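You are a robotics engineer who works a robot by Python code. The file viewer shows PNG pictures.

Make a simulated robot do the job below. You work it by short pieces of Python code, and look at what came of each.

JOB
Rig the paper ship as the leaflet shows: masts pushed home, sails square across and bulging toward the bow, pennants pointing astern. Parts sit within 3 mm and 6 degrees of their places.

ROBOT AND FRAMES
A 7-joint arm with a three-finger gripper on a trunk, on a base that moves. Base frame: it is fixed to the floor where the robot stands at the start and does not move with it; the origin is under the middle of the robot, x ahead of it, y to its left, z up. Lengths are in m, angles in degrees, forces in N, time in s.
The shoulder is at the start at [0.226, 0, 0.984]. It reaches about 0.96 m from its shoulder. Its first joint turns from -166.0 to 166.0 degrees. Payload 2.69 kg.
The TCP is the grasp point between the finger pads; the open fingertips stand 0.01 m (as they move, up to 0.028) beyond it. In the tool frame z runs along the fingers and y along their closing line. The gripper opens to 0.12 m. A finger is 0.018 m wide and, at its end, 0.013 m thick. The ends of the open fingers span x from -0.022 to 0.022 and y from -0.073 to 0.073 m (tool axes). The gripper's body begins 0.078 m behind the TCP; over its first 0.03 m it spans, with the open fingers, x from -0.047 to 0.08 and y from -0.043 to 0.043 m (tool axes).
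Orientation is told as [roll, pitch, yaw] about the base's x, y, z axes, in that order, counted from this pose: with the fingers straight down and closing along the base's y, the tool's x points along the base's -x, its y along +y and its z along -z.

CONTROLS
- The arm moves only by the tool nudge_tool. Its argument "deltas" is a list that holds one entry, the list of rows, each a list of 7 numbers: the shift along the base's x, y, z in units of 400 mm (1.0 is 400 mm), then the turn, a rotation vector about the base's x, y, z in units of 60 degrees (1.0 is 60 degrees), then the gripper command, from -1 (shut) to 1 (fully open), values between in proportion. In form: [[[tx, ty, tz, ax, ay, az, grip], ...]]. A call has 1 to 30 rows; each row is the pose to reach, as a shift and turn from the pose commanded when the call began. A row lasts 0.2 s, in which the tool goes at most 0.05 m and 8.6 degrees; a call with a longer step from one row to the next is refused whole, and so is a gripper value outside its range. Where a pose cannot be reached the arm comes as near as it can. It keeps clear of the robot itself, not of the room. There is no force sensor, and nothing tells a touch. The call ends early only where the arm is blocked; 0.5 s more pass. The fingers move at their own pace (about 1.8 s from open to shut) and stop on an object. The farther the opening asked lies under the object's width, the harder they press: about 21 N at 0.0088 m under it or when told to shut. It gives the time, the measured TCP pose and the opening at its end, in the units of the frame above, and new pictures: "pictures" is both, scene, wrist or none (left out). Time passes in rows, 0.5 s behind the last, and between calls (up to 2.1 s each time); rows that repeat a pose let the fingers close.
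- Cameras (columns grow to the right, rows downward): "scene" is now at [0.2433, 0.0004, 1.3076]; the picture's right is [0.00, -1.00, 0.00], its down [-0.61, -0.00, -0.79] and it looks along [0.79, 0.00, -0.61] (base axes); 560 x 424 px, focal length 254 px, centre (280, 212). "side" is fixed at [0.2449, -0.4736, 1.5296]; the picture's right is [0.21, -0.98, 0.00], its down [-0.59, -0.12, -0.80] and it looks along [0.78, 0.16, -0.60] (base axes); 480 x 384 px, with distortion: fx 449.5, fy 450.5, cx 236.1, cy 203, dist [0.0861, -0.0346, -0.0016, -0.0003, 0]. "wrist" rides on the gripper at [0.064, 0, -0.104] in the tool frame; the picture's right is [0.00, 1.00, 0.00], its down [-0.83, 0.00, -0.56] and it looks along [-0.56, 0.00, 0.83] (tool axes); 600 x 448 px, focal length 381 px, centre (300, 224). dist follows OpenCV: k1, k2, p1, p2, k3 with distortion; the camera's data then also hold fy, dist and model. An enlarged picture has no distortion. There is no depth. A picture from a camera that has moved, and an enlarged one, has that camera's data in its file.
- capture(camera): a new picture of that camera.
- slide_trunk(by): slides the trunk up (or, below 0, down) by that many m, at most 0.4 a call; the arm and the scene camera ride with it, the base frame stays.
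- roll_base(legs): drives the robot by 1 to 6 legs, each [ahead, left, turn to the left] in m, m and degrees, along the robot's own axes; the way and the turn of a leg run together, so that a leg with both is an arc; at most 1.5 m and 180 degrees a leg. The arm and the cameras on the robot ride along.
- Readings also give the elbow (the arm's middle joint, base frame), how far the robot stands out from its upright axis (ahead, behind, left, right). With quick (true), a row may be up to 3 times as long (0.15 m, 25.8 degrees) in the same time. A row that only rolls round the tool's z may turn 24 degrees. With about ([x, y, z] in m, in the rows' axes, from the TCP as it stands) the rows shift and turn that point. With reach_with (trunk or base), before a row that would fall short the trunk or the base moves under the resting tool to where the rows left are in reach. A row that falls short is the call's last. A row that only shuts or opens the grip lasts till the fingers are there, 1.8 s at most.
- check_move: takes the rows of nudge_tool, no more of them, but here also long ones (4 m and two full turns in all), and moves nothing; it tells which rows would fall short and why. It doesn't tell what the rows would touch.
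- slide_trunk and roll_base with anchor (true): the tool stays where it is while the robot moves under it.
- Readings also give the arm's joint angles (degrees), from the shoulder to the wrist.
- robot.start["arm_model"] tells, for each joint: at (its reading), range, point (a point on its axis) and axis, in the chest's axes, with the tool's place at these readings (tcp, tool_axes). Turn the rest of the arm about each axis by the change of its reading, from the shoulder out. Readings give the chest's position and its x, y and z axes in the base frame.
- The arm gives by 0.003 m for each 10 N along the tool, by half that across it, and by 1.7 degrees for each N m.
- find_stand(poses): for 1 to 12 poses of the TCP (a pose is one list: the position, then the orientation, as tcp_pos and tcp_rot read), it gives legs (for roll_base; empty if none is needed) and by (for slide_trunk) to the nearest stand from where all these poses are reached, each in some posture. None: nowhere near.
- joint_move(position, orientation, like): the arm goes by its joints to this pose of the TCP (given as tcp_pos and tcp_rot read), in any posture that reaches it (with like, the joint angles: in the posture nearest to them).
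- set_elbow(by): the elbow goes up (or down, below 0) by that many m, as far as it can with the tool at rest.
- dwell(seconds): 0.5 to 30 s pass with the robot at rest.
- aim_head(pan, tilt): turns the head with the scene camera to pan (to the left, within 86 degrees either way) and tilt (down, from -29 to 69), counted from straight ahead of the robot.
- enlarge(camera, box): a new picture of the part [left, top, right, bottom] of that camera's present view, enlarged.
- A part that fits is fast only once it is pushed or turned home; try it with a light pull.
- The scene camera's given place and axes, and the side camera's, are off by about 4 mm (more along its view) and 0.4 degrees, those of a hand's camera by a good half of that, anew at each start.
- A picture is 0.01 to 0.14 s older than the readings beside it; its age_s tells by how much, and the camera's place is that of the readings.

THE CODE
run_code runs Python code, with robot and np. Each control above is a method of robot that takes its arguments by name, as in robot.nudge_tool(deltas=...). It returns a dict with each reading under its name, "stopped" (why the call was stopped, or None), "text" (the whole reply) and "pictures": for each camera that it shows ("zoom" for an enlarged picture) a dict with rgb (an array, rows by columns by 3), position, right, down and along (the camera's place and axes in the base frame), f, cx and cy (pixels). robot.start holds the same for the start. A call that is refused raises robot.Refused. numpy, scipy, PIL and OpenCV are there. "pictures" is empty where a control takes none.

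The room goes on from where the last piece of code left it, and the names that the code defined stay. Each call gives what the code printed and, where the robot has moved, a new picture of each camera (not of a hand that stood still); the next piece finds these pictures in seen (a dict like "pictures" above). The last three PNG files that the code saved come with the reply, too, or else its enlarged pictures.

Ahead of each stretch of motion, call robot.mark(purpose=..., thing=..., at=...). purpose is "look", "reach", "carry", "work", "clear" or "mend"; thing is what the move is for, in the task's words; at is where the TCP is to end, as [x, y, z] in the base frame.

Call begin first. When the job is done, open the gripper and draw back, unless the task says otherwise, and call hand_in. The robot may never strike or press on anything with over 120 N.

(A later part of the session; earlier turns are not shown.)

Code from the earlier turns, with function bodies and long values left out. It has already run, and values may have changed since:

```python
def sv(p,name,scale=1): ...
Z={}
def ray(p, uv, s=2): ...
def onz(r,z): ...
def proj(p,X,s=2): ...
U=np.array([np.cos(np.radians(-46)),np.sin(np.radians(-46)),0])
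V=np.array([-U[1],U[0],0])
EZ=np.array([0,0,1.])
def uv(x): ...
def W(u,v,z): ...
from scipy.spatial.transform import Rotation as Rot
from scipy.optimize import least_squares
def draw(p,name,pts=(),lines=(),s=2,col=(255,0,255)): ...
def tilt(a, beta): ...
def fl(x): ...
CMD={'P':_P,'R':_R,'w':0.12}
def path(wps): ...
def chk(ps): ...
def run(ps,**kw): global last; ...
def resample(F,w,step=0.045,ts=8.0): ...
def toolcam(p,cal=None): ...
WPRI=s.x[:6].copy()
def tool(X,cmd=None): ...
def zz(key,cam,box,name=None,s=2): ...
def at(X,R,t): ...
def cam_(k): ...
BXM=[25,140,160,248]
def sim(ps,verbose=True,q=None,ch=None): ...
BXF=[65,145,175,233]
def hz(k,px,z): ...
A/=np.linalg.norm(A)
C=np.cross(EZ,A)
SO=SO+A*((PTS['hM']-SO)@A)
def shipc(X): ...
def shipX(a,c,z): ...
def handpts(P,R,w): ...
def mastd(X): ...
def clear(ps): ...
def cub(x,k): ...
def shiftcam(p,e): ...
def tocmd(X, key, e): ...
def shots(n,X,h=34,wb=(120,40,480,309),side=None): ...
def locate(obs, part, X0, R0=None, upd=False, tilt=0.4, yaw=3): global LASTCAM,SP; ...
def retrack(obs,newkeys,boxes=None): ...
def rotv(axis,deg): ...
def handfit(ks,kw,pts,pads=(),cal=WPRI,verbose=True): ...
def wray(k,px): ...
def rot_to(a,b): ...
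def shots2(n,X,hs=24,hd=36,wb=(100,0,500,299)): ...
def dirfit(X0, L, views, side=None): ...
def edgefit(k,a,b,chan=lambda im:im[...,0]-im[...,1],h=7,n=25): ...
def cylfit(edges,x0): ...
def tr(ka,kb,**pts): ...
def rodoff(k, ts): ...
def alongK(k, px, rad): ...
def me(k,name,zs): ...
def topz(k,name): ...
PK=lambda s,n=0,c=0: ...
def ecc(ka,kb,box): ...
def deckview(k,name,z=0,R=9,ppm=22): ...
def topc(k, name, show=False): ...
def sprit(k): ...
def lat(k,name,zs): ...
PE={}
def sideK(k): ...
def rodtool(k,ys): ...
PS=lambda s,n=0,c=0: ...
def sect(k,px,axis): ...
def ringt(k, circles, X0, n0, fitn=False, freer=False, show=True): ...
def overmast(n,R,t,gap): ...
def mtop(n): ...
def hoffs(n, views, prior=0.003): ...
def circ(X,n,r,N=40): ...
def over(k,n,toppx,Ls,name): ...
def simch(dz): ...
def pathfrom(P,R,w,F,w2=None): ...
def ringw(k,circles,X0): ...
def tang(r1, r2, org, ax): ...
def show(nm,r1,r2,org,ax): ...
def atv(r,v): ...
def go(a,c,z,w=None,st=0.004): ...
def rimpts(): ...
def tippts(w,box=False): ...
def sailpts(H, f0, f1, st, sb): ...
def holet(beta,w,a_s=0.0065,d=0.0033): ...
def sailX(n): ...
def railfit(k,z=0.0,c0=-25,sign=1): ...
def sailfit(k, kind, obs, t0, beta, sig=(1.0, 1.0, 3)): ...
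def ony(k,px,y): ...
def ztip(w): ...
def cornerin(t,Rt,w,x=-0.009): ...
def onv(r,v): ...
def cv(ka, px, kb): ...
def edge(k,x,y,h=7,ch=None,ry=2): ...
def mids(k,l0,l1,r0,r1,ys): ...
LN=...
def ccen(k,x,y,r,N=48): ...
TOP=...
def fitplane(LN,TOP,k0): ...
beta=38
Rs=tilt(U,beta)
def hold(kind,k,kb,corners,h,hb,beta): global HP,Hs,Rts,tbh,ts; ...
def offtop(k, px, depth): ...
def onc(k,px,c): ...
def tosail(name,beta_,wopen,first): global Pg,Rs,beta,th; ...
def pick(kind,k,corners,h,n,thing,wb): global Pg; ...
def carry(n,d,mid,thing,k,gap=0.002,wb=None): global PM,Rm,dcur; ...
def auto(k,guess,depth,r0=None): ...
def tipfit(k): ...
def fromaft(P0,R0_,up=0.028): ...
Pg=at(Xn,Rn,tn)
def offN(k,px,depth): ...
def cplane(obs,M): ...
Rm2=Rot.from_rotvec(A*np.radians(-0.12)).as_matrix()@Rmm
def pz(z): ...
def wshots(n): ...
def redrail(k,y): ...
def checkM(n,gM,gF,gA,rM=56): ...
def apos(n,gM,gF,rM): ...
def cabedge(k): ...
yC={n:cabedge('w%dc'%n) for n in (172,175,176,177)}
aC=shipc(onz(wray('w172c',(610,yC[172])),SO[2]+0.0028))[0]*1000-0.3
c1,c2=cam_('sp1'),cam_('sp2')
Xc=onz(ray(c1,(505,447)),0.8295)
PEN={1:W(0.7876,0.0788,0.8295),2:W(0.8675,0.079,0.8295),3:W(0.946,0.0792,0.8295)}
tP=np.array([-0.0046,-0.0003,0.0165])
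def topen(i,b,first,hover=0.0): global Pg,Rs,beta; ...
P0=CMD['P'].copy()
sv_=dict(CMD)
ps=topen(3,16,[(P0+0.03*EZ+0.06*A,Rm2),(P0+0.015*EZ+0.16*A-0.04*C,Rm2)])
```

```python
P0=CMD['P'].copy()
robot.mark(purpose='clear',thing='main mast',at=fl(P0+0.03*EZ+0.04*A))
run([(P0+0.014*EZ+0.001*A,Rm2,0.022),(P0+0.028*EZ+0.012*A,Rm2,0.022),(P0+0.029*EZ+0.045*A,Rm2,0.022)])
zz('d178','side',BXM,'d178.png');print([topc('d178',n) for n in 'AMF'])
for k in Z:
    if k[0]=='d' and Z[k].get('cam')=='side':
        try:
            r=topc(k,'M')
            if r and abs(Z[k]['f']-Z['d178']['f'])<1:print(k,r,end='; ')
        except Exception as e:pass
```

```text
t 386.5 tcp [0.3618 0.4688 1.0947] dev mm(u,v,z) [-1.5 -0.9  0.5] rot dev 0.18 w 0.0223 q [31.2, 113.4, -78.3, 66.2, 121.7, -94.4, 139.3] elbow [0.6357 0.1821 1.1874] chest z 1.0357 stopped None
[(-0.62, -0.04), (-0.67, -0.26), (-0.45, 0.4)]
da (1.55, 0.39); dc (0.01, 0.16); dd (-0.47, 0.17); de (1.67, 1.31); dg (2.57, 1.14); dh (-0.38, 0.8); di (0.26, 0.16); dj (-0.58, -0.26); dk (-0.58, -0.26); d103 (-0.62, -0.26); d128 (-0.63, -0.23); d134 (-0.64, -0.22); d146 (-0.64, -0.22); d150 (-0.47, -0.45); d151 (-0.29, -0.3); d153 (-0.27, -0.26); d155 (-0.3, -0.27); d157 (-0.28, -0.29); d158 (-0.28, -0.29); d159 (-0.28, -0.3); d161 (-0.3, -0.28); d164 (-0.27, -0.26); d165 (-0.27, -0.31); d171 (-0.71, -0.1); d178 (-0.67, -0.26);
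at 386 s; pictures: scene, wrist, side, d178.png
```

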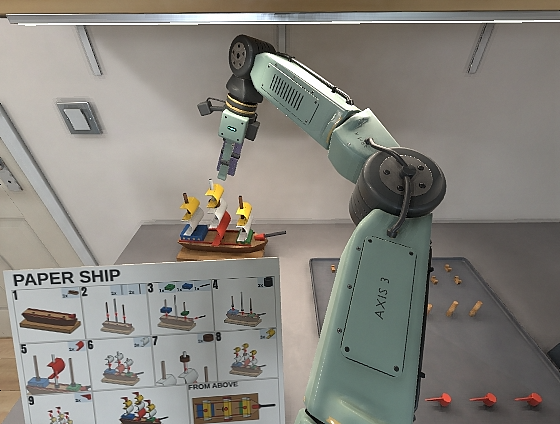

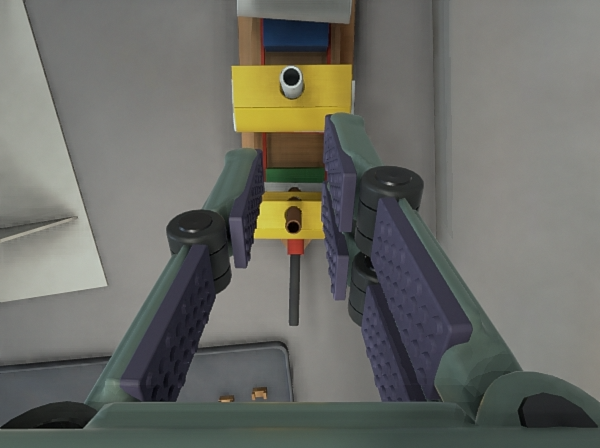

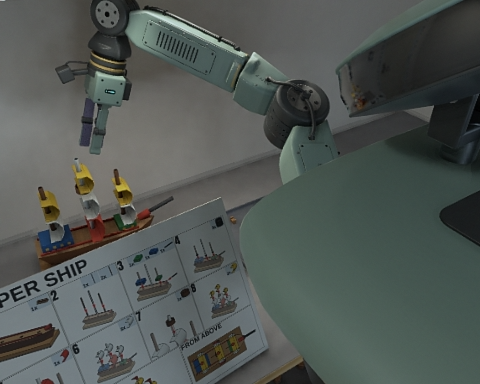

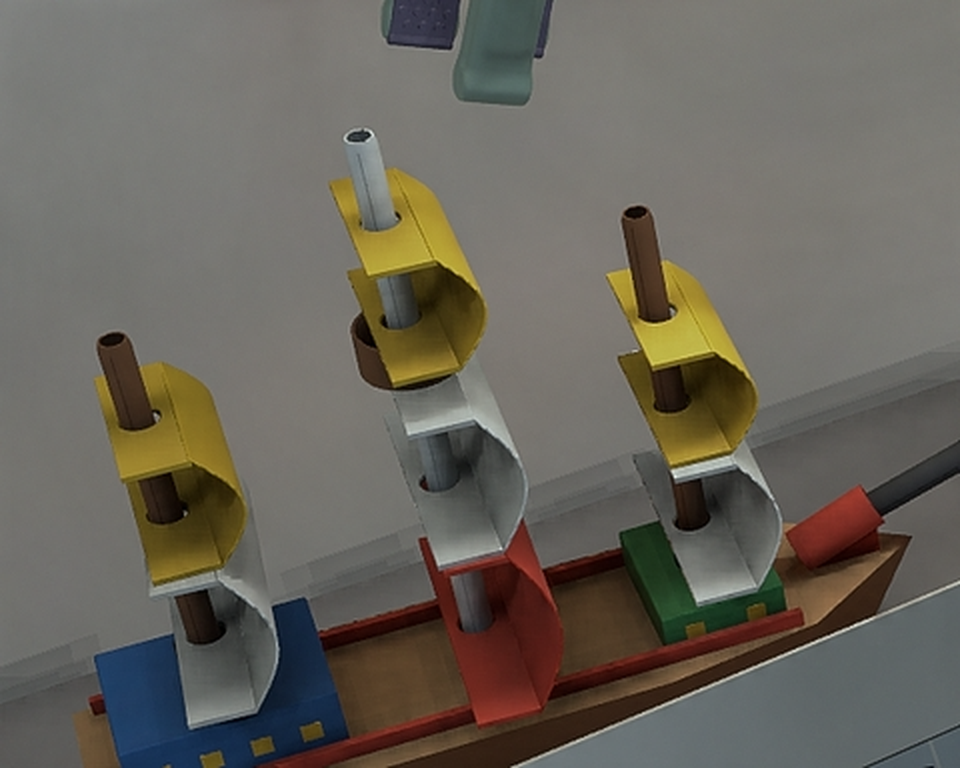

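```python
print({n:[(k,np.round(m[:,:2],1).tolist()) for k,m in L] for n,L in LN.items()},TOP)
zz('w178','wrist',[250,45,350,119],'w178.png');zz('w178b','wrist',[250,180,350,254],'w178b.png');zz('w178c','wrist',[240,0,350,82],'w178c.png');zz('w178d','wrist',[240,120,350,202])
```

```text
{'rail': [('w121a', [[599.9, 260.0], [597.9, 310.0], [598.9, 360.0], [597.1, 410.0], [596.7, 460.0], [595.6, 510.0], [595.4, 560.0], [595.8, 610.0], [593.9, 660.0], [593.7, 710.0], [592.6, 760.0], [592.0, 810.0], [591.8, 860.0]]), ('w121c', [[582.4, 75.0], [581.5, 115.0], [581.8, 155.0], [581.5, 195.0], [580.7, 235.0], [580.7, 275.0], [580.3, 315.0], [579.6, 355.0], [579.7, 395.0], [579.5, 435.0], [578.0, 475.0], [577.6, 515.0], [577.1, 555.0]])], 'A': [('w121a', [[590.4, 250.0], [590.9, 270.0], [591.4, 290.0], [591.5, 310.0], [591.9, 330.0], [592.1, 350.0], [592.5, 370.0], [592.8, 390.0], [593.0, 410.0]])], 'F': [('w121c', [[573.8, 490.0], [572.7, 502.0], [572.1, 514.0], [571.6, 526.0], [571.1, 538.0], [570.2, 550.0], [569.8, 562.0]]), ('w121c', [[568.1, 585.0], [567.4, 597.0], [567.6, 609.0], [566.9, 621.0], [566.0, 633.0], [565.4, 645.0]])]} {'A': ('w121a', array([588.9092, 127.2278])), 'F': ('w121c', array([562.7159, 698.4103])), 'M': ('w121n', array([568.3174, 570.2238]))}
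at 386 s; pictures: w178.png, w178b.png, w178c.png
```

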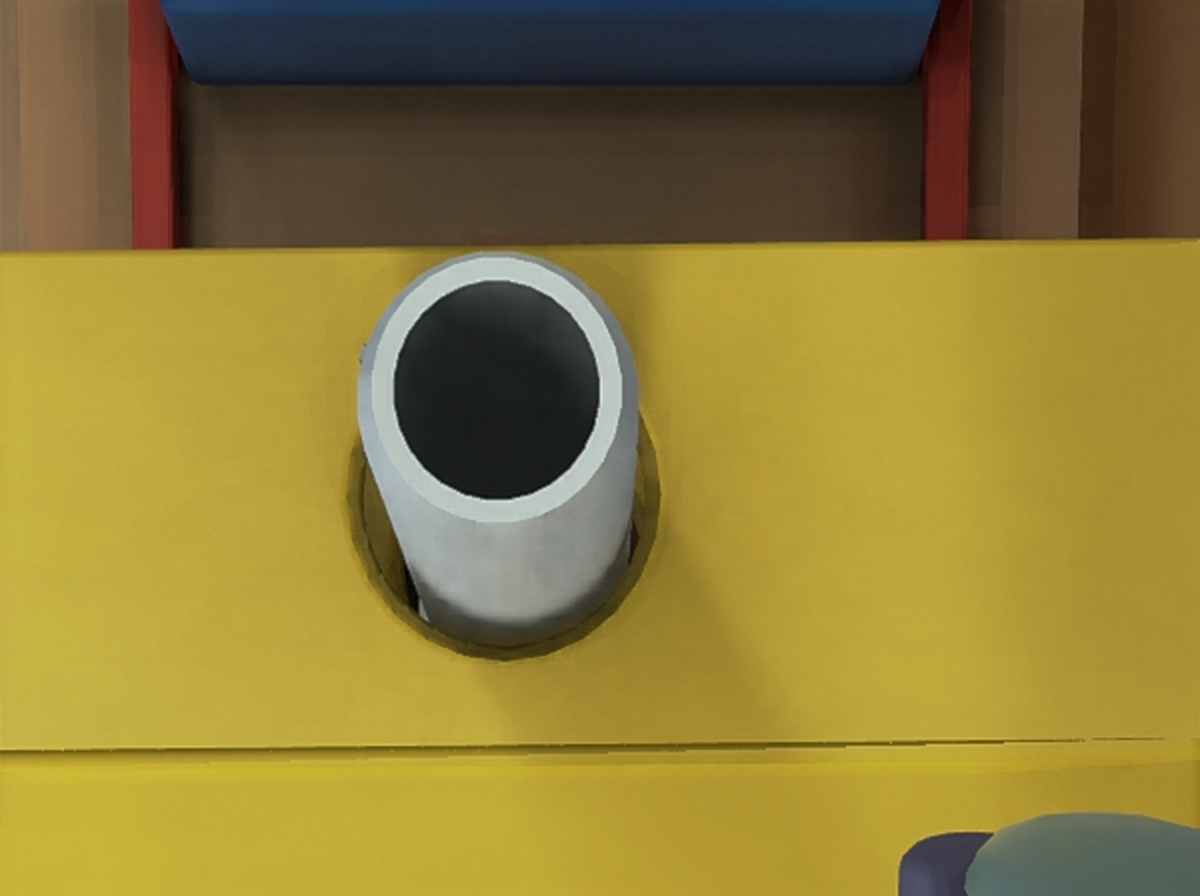

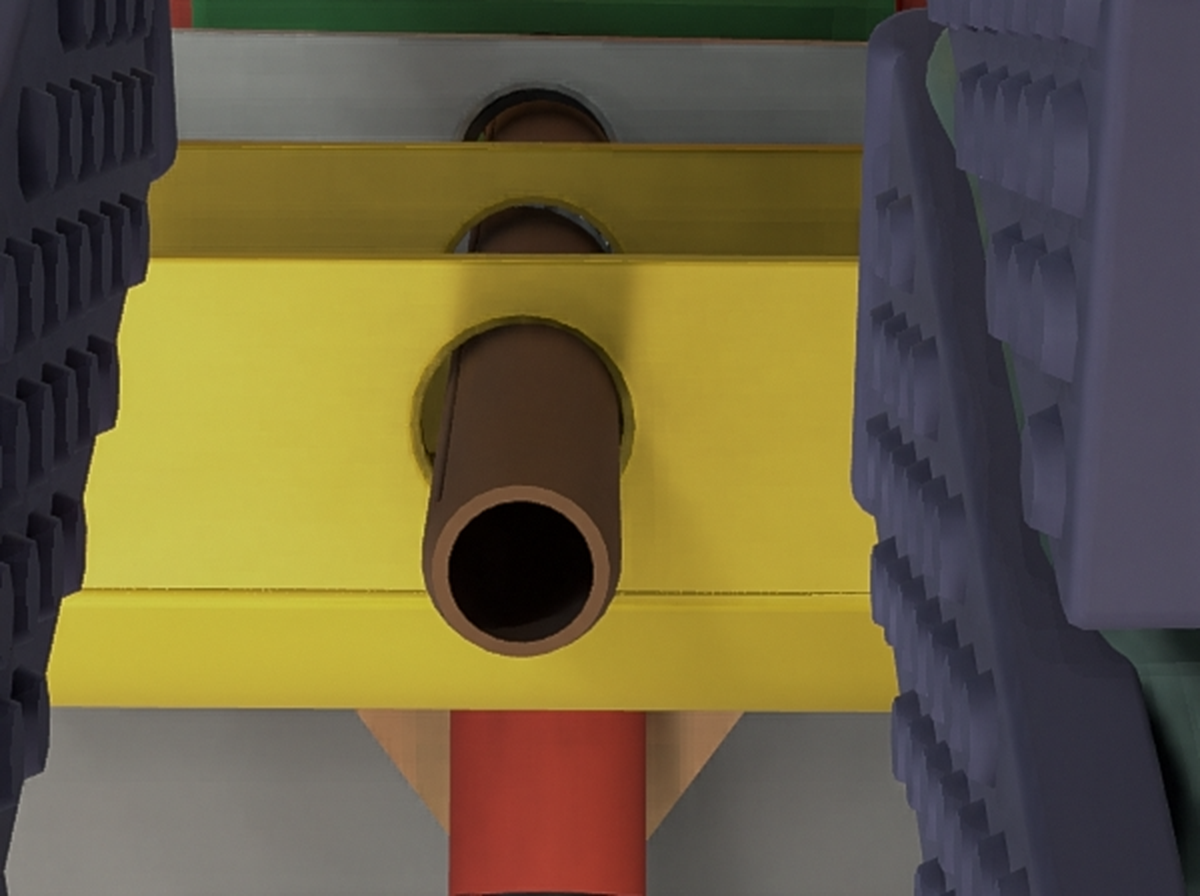

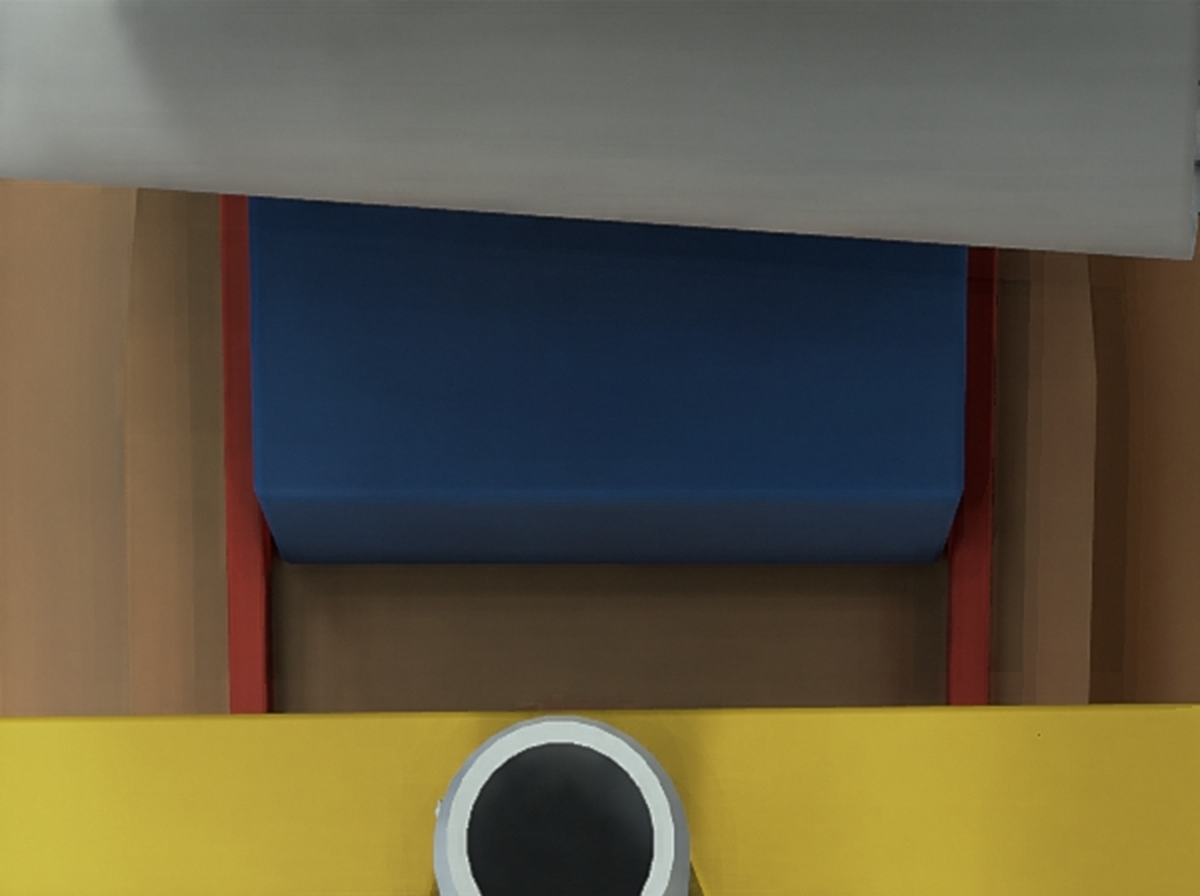

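```python
c0,ax=ccen('w178',497,389,106);c1,_=ccen('w178b',521,571,71);print(c0,ax,c1)
m=[(np.mean([np.mean(redrail('w178c',y+d)) for d in (-14,0,14)]),y) for y in (320,650)];print(m)
ms=mids('w178b',(450,740),(450,860),(646,740),(646,860),(740,800,860));print(ms)
cplane([('w178c',m[0],5.5),('w178c',m[1],5.5),('w178b',ms[0,:2],16),('w178b',ms[2,:2],19),('w178b',c1,148)],('w178',c0))
o=[(k,mm[i,:2],5.5) for k,mm in LN['rail'] for i in (1,6,11)]+[(TOP[n][0],TOP[n][1],148) for n in 'AF']
cplane(o,TOP['M'])
sv(Z['w121n'],'a.png',2);print([k for k in Z if '121' in k or '122' in k or '120' in k])
for k in Z:
    if k[0]=='d' and Z[k].get('cam')=='side' and k[1:].rstrip('abc').isdigit():
        try:
            r=topc(k,'M')
            if r:print(k,int(Z[k]['f']),r,end='; ')
        except Exception as e:pass
```

```text
[496.6279 390.2833] (206.119384765625, 219.10877990722656) [520.8157 571.7388]
[(np.float64(608.6833592255911), 320), (np.float64(609.8157447179159), 650)]
[[548.0009 740.     196.0253]
 [547.9795 800.     196.0433]
 [547.595  860.     196.7294]]
plane c at top 1.59 yaw -0.15 roll 0.12 deg res [ 0.04 -0.05  0.    0.   -0.  ] main off 0.01 [  0.09   1.6  197.1 ]
plane c at top 0.63 yaw -0.06 roll 0.12 deg res [ 0.02 -0.03  0.01  0.08 -0.06 -0.02 -0.02  0.02] main off -0.33 [ -0.88   0.3  197.1 ]
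['s120', 'w120', 'w120b', 's121', 'w121', 'd121', 'w121f', 'w121a', 'w121c', 'w121n', 'w122', 'd122']
d27 1971 (-0.6, -0.24); d28 1971 (-0.6, -0.24); d29 1971 (-0.6, -0.24); d30 1971 (-0.6, -0.24); d31 1971 (-0.6, -0.25); d32 1971 (-0.6, -0.24); d40 1971 (-0.63, -0.27); d41 1971 (-0.64, -0.23); d43 1971 (-0.64, -0.23); d45 1971 (-0.6, -0.24); d48 1971 (-0.6, -0.24); d50 1316 (-0.57, -0.31); d51 1316 (-0.57, -0.31); d52 1316 (-0.58, -0.32); d55 1316 (-0.64, -0.37); d78 1971 (-0.65, -0.23); d79 1971 (-0.66, -0.23); d80 1971 (-0.66, -0.23); d81 1971 (-0.66, -0.23); d82 1971 (-0.65, -0.24); d90 1316 (-0.7, -0.35); d94 1316 (-0.61, -0.33); d95b 1316 (-0.68, -0.34); d99 3619 (-1.09, -0.88); d103 1608 (-0.62, -0.26); d111 1971 (-0.65, -0.22); d115b 1316 (-0.67, -0.33); d122 2418 (-0.66, -0.28); d125 1669 (-0.68, -0.28); d126 1669 (-0.77, -0.2); d127 1669 (-0.7, -0.27); d128 1608 (-0.63, -0.23); d134 1608 (-0.64, -0.22); d138 1971 (-0.67, -0.23); d139 1971 (-0.67, -0.23); d140 1971 (-0.65, -0.2); d142 2426 (-0.7, -0.27); d146 1608 (-0.64, -0.22); d150 1608 (-0.47, -0.45); d151 1608 (-0.29, -0.3); d153 1608 (-0.27, -0.26); d155 1608 (-0.3, -0.27); d157 1608 (-0.28, -0.29); d158 1608 (-0.28, -0.29); d159 1608 (-0.28, -0.3); d161 1608 (-0.3, -0.28); d164 1608 (-0.27, -0.26); d165 1608 (-0.27, -0.31); d167 1609 (-0.19, 0.8); d171 1608 (-0.71, -0.1); d178 1608 (-0.67, -0.26);
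at 386 s; pictures: a.png
```

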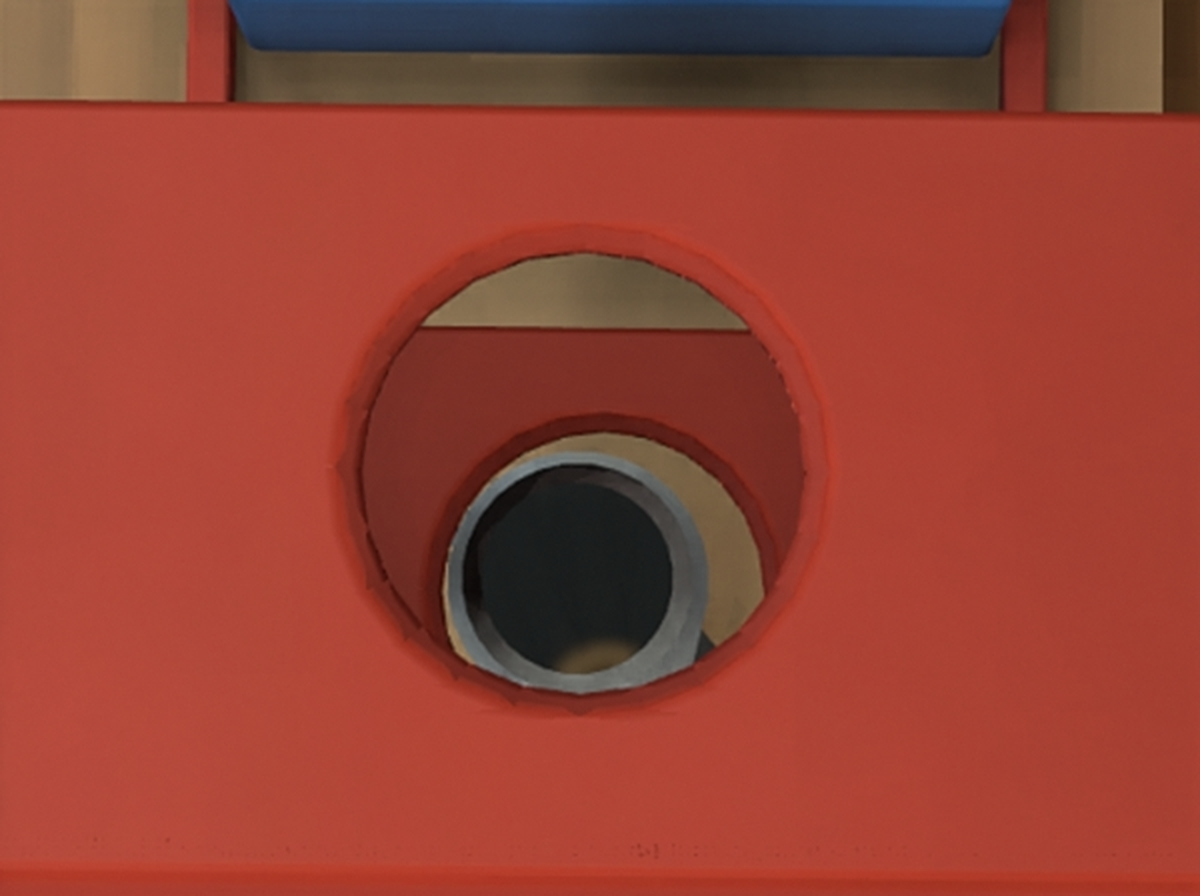

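```python
P0=CMD['P'].copy()
ps=topen(3,16,[(P0-0.008*EZ+0.11*A-0.04*C,Rm2)],hover=0.01)
robot.mark(purpose='reach',thing='pennant',at=fl(Pg))
run(ps)
zz('w179','wrist',[200,60,400,209],'w179.png');zz('s179','scene',[485,360,558,415],'s179.png')
```

```text
sim: n 18 q [ 115.   93.  -86.   91.  108. -101.   68.] elbow [ 0.8359 -0.2343  1.0597] min elbow z 1.060 leaf 0.178 err 0.0000 wrist top 1.312 margin 9
hand: leaflet 0.146 masts mm {'A': np.float64(144.8), 'M': np.float64(54.7), 'F': np.float64(53.9)} lowest z 0.8306
every row is in reach
t 390.5 tcp [0.9465 0.0797 0.8618] dev mm(u,v,z) [-1.1 -0.3 -0.8] rot dev 0.20 w 0.0238 q [115.5, 95.8, -88.3, 91.7, 110.5, -97.9, 67.8] elbow [ 0.835  -0.2356  1.0762] chest z 1.0382 stopped None
at 390 s; pictures: scene, wrist, side, w179.png, s179.png
```

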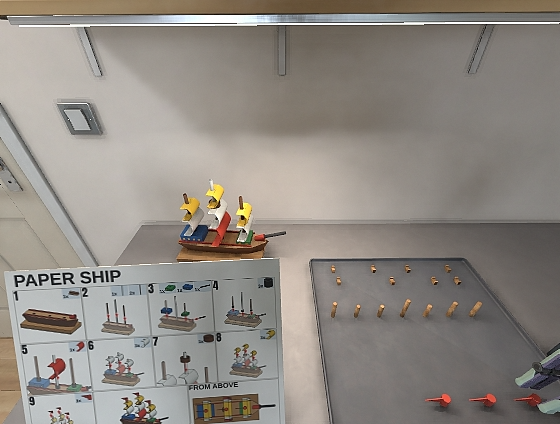

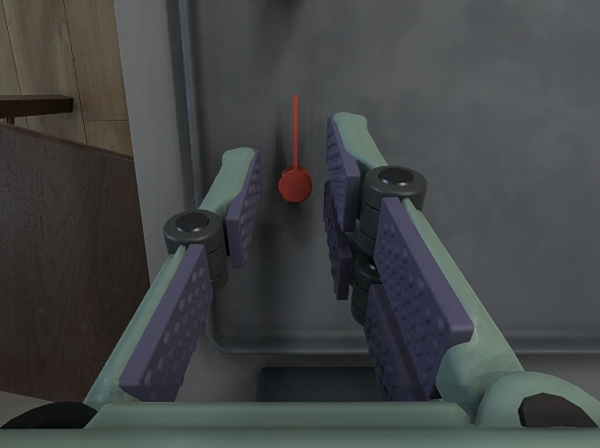

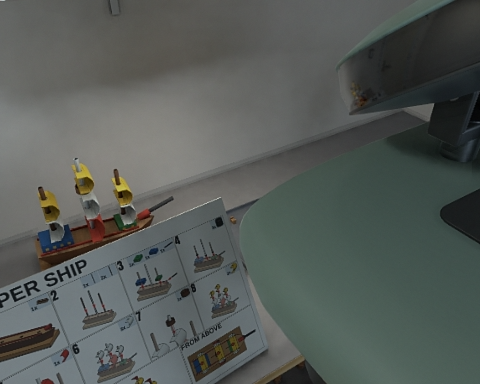

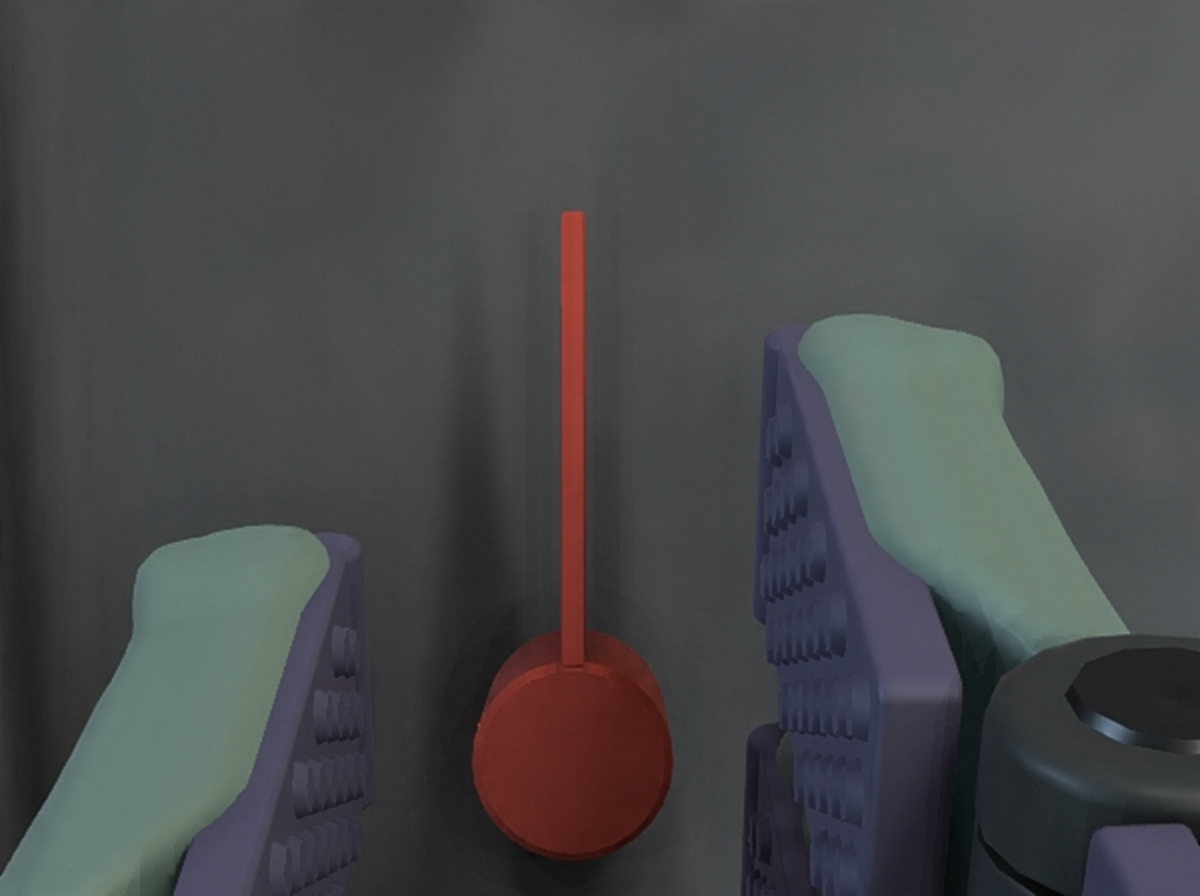

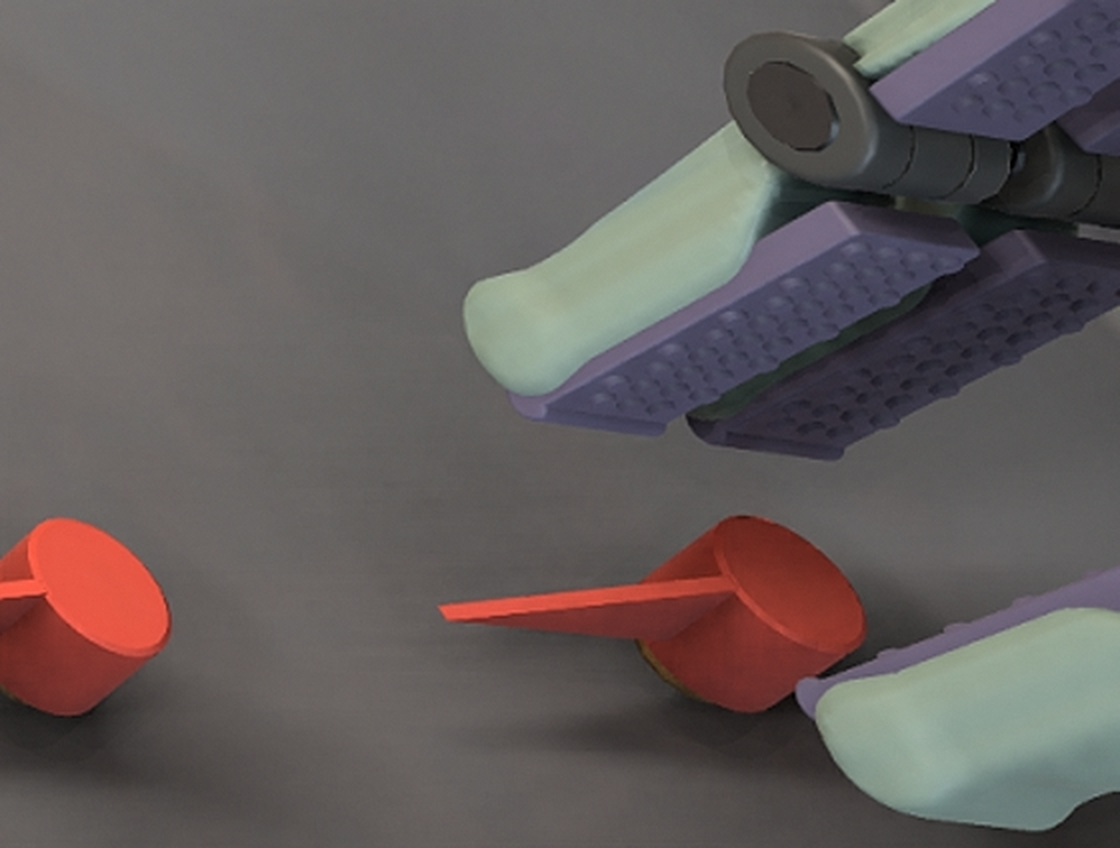

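```python
def cdist(c,X,n,r,px):
    o,d=ray(c,px);t=((X-o)@n)/(d@n);return (np.linalg.norm(o+t*d-X)-r)*1000
def wcam(k):
    P,R=Z[k]['cmd'];c=dict(toolcam(Z[k],WPRI));c.update(position=P+R@c['position'],right=R@c['right'],down=R@c['down'],along=R@c['along']);return c
cw=wcam('w179');cs=cam_('s179')
wt=[(472,760),(673,760),(572,860),(502,830),(643,831),(505,688),(641,688)];wb=[(556,631),(590,631),(525,645),(620,645)]
st=[(712,548),(745,516),(865,620),(832,655),(800,535),(760,620)];sb=[(750,712),(715,703),(680,679),(655,650)]
def f(x):
    X=x[:3];n=Rot.from_rotvec(V*x[3]).apply(-EZ);r,H=x[4],x[5];Xs_=X+x[6]*U+x[7]*V
    out=[cdist(cw,X+0.0005*n,n,r,p)/0.05 for p in wt]+[cdist(cw,X+H*n,n,r,p)/0.05 for p in wb]+[cdist(cs,Xs_+0.0005*n,n,r,p)/0.12 for p in st]+[cdist(cs,Xs_+H*n,n,r,p)/0.12 for p in sb]
    return out+[(X[2]-0.8305)/0.001]
s=least_squares(f,np.r_[PEN[3],0,0.0068,0.017,0,0],x_scale=0.001);x=s.x;print(uv(x[:3]),np.degrees(x[3]),x[4:]*1000,np.round(s.fun,1))
n=Rot.from_rotvec(V*x[3]).apply(-EZ);print('axis down in u,v,z',n@U,n@V)
draw(cw,'a.png',lines=[circ(x[:3]+z*n,n,x[4]) for z in (0.0005,x[5])]);draw(cs,'b.png',lines=[circ(x[:3]+x[6]*U+x[7]*V+z*n,n,x[4]) for z in (0.0005,x[5])])
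Xp=x[:3].copy();print(tool(Xp)*1000)
```

```text
[0.9477 0.0805 0.8296] -2.252754549958511 [ 6.788  18.3037 -0.5555 -1.3702] [ 0.   0.4  0.3 -1.  -0.2 -1.4  0.1  1.9  1.1  0.2 -3.1  0.9  0.3 -0.8  0.7  2.   0.8  0.3  1.5  0.5 -1.9 -0.9]
axis down in u,v,z 0.03930785461503859 4.901421303071979e-19
[-9.1942  0.456  31.6801]
at 390 s; pictures: a.png, b.png
```

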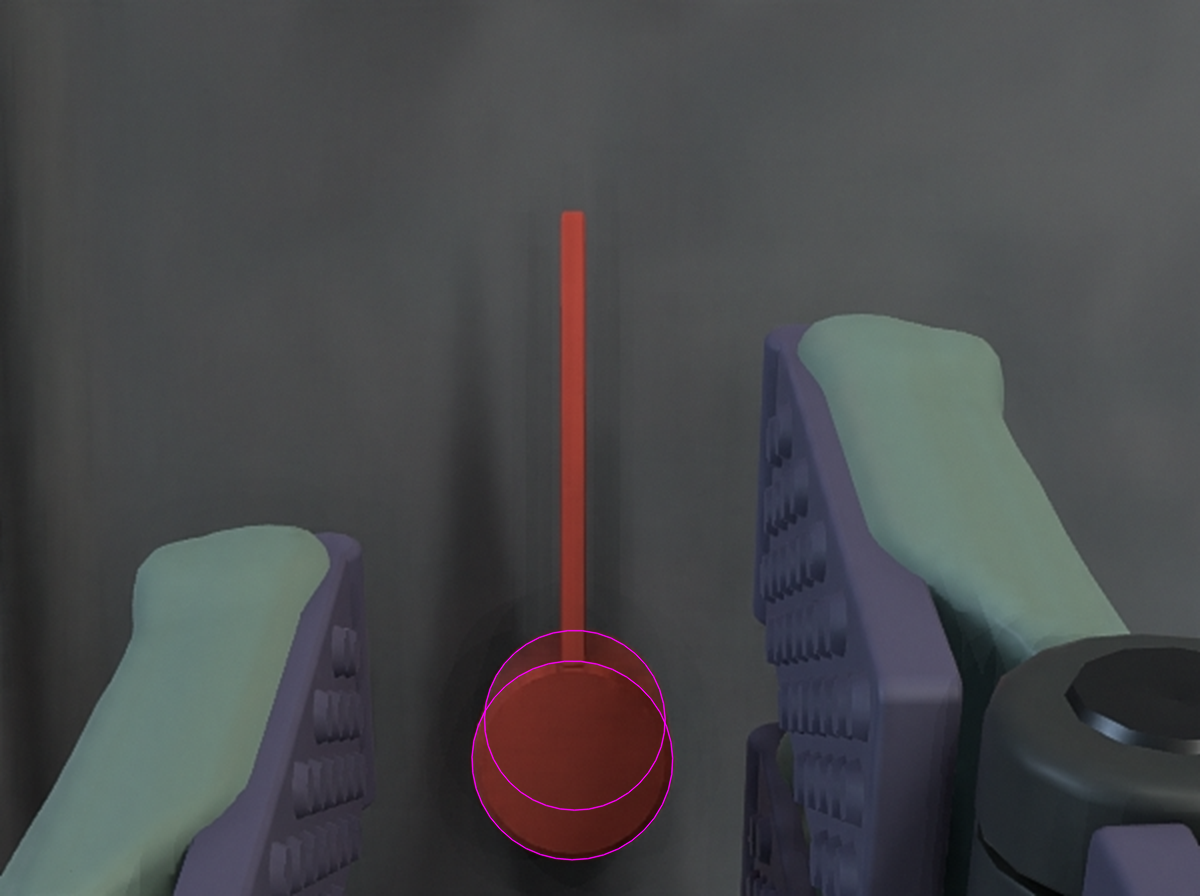

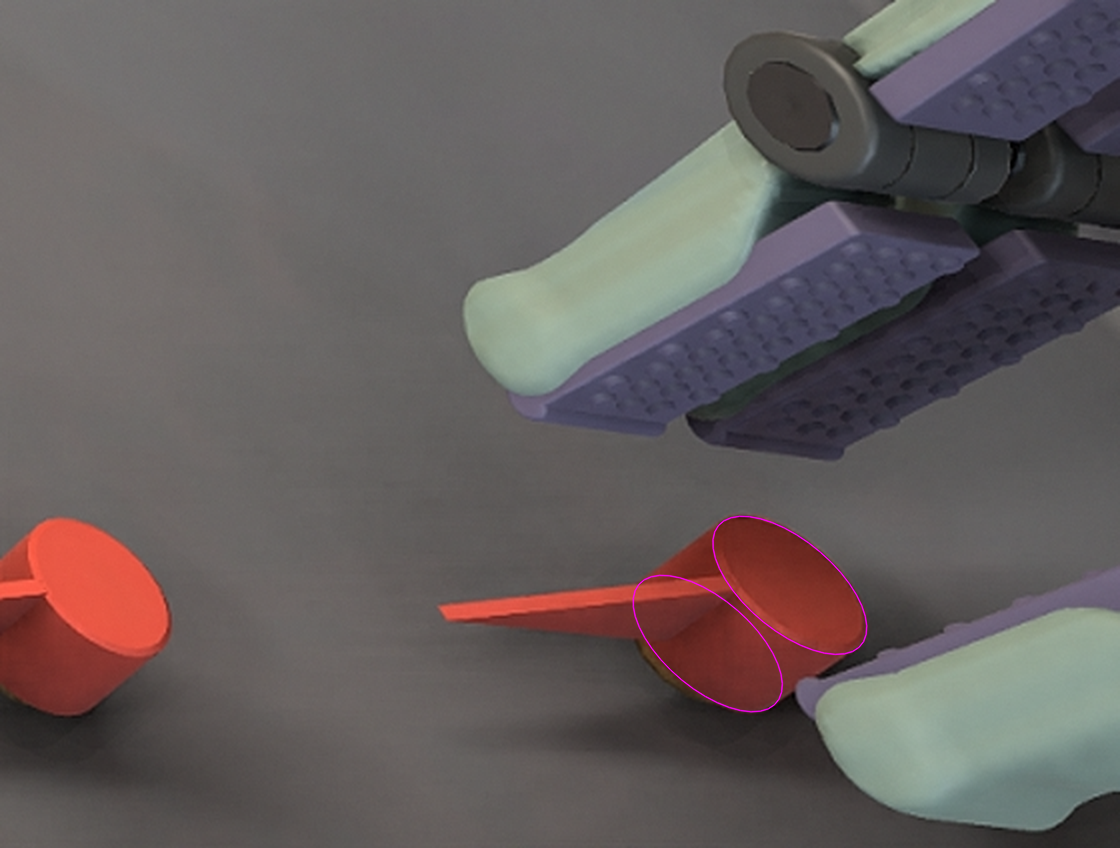

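```python
tP=np.array([-0.005,-0.0003,0.0165]);Pg=at(Xp,Rs,tP);print((uv(Pg)-uv(CMD['P']))*1000)
robot.mark(purpose='reach',thing='pennant',at=fl(Pg))
run(path([(Pg+0.005*EZ,Rs,None),(Pg,Rs,None),(Pg,Rs,0.0105)]))
P1=Pg+0.028*EZ;robot.mark(purpose='carry',thing='pennant',at=fl(P1))
run([(Pg+z*EZ,Rs,0.0105) for z in (0.005,0.015,0.028)])
zz('w180','wrist',[200,70,400,219],'w180.png');zz('w180b','wrist',[254,160,334,220],'w180b.png');zz('s180','scene',[485,345,558,415],'s180.png')
```

```text
[ -0.1525   0.756  -15.7481]
t 391.9 tcp [0.947  0.0792 0.8462] dev mm(u,v,z) [-0.5 -1.6 -0.7] rot dev 0.22 w 0.014 q [115.4, 94.4, -89.3, 92.0, 109.1, -96.9, 67.8] elbow [ 0.835  -0.2343  1.0646] chest z 1.0382 stopped None
t 392.9 tcp [0.9472 0.0791 0.8753] dev mm(u,v,z) [-0.3 -1.6  0.4] rot dev 0.22 w 0.014 q [115.3, 96.1, -86.7, 91.4, 110.9, -99.4, 68.2] elbow [ 0.8396 -0.2343  1.0805] chest z 1.0382 stopped None
at 393 s; pictures: scene, wrist, side, w180.png, w180b.png, s180.png
```

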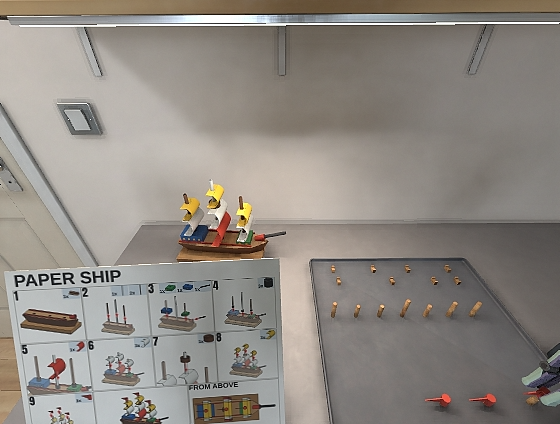

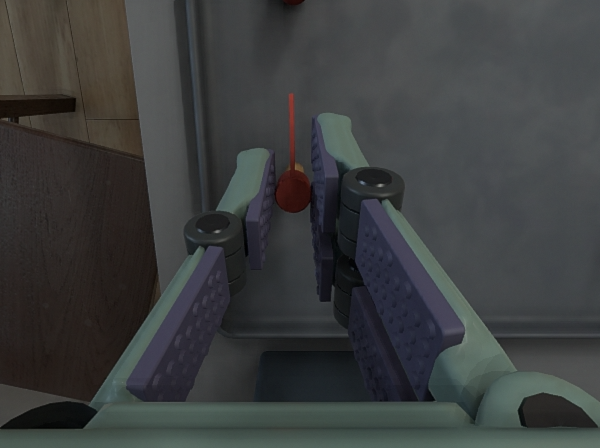

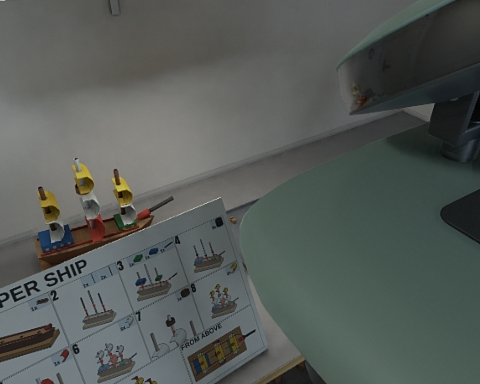

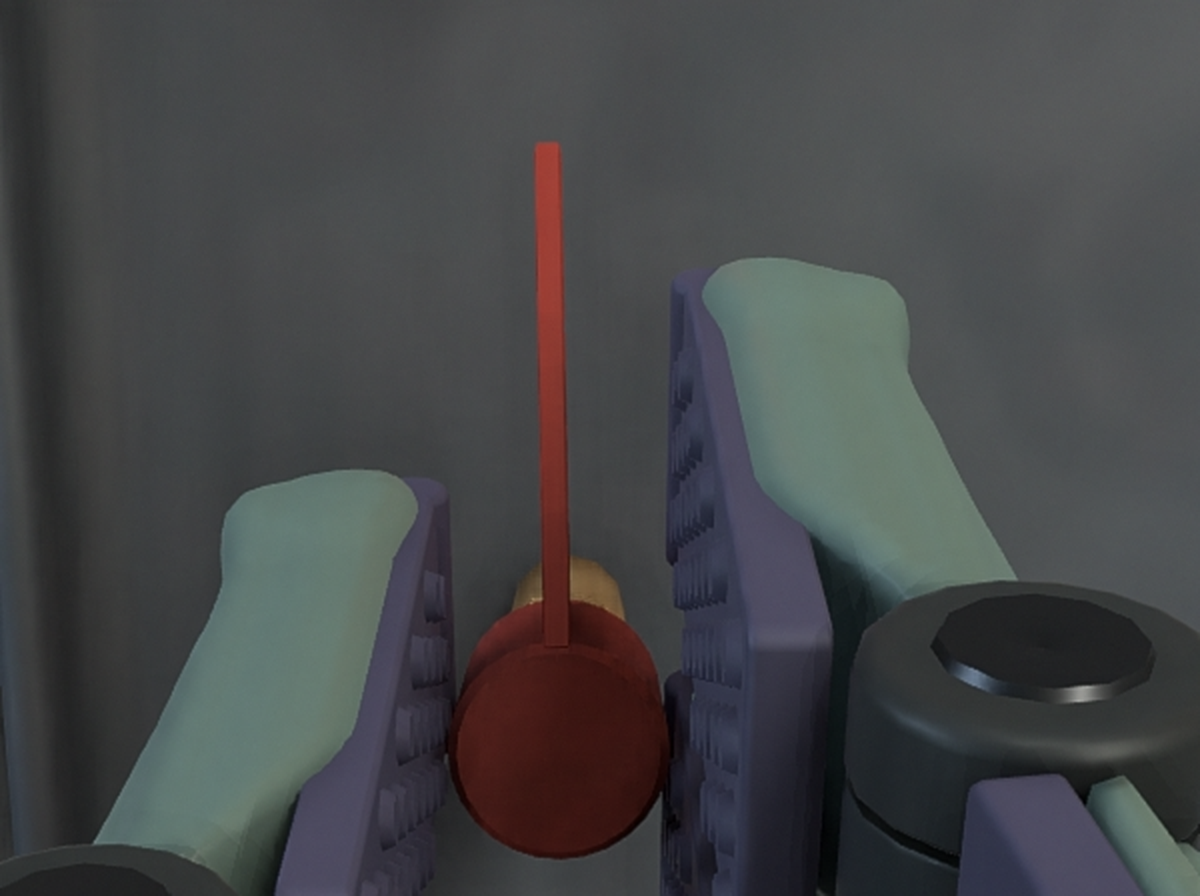

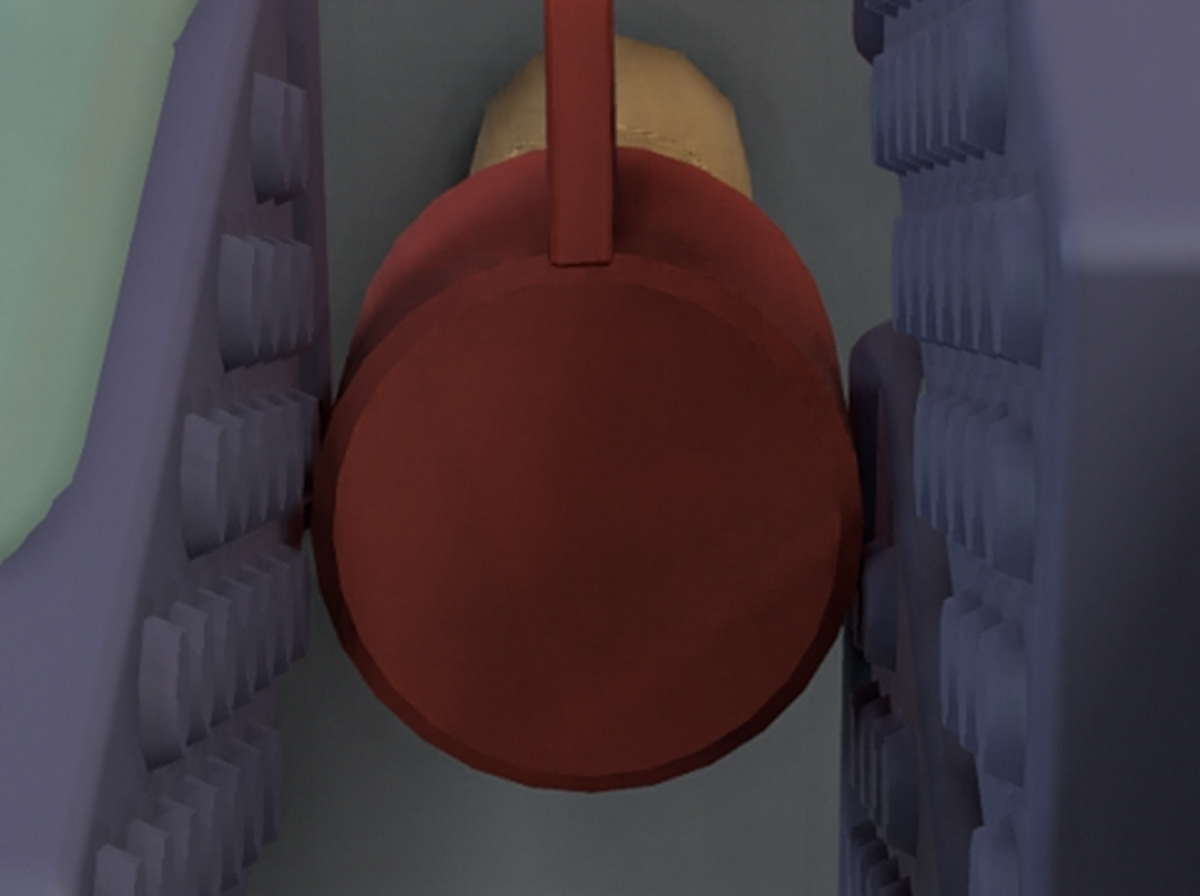

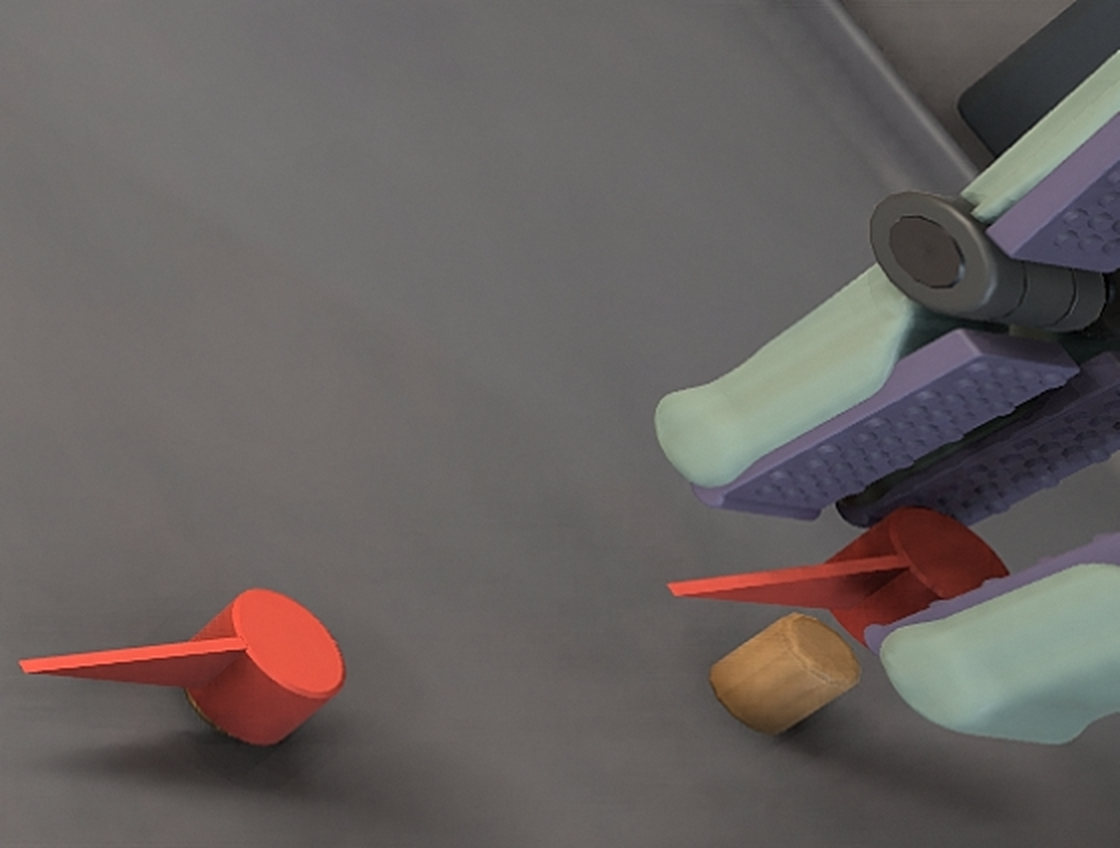

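```python
HPn=0.0183
def penfit(kb,wt,wb,k,tip,r=0.0068,H=HPn):
    c=toolcam(Z[kb],WPRI);n0=Rs.T@(-EZ)
    def f(x):
        n=Rot.from_rotvec([x[3],x[4],0]).apply(n0)
        return [cdist(c,x[:3]+0.0005*n,n,r,p)/0.03 for p in wt]+[cdist(c,x[:3]+H*n,n,r,p)/0.03 for p in wb]+[np.degrees(x[3])/1.0]
    s=least_squares(f,np.r_[tP,0,0],x_scale=0.001);x=s.x;n=Rot.from_rotvec([x[3],x[4],0]).apply(n0);t=x[:3]
    o,d=ray(toolcam(Z[k],WPRI),tip);T=o+d*((t+0.0075*n-o)@n)/(d@n);e=T-t-0.0075*n;L=np.linalg.norm(e);e/=L
    Rp=np.c_[-e,np.cross(-n,-e),-n];print('top',np.round(t*1000,2),'roll,pitch,yaw vs tray',np.round(Rot.from_matrix(Rs@Rp@np.c_[U,V,EZ].T).as_rotvec(degrees=True)@np.c_[U,V,EZ],2),'flag %.1f'%(L*1000),'res %.1f'%np.abs(s.fun).max())
    return t,Rp,T
wt=[(311,521),(863,521),(590,793),(388,712),(783,715),(400,322),(775,323)];wb=[(470,177),(720,178),(400,235),(790,245),(540,151),(630,148)]
for r in (0.0068,0.007):t,Rp,T=penfit('w180b',wt,wb,'w180',(547.5,143),r)
t,Rp,T=penfit('w180b',wt,wb,'w180',(547.5,143),0.0068)
cs=dict(cam_('s180'));P,R=Z['w180']['cmd'];w=0.014
pad=[P+R@np.array([x,-0.0003+w/2,0.0271]) for x in (0.022,0.004,-0.004,-0.022)]+[P+R@np.array([x,-0.0003-w/2,0.0271]) for x in (0.009,-0.009)]
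n=-R@Rp[:,2];X=P+R@t
draw(cs,'a.png',pts=pad+[P+R@T],lines=[circ(X+z*n,n,0.0068) for z in (0.0005,HPn)]+[circ(W(0.9468,0.0792,z),EZ,0.0045) for z in (0.806,0.8275)])
```

```text
top [-4.82 -0.21 16.85] roll,pitch,yaw vs tray [-0.43 -1.24  0.91] flag 35.6 res 1.8
top [-6.82 -0.28 20.41] roll,pitch,yaw vs tray [-0.41 -1.    0.9 ] flag 36.6 res 1.9
top [-4.82 -0.21 16.85] roll,pitch,yaw vs tray [-0.43 -1.24  0.91] flag 35.6 res 1.8
at 393 s; pictures: a.png
```

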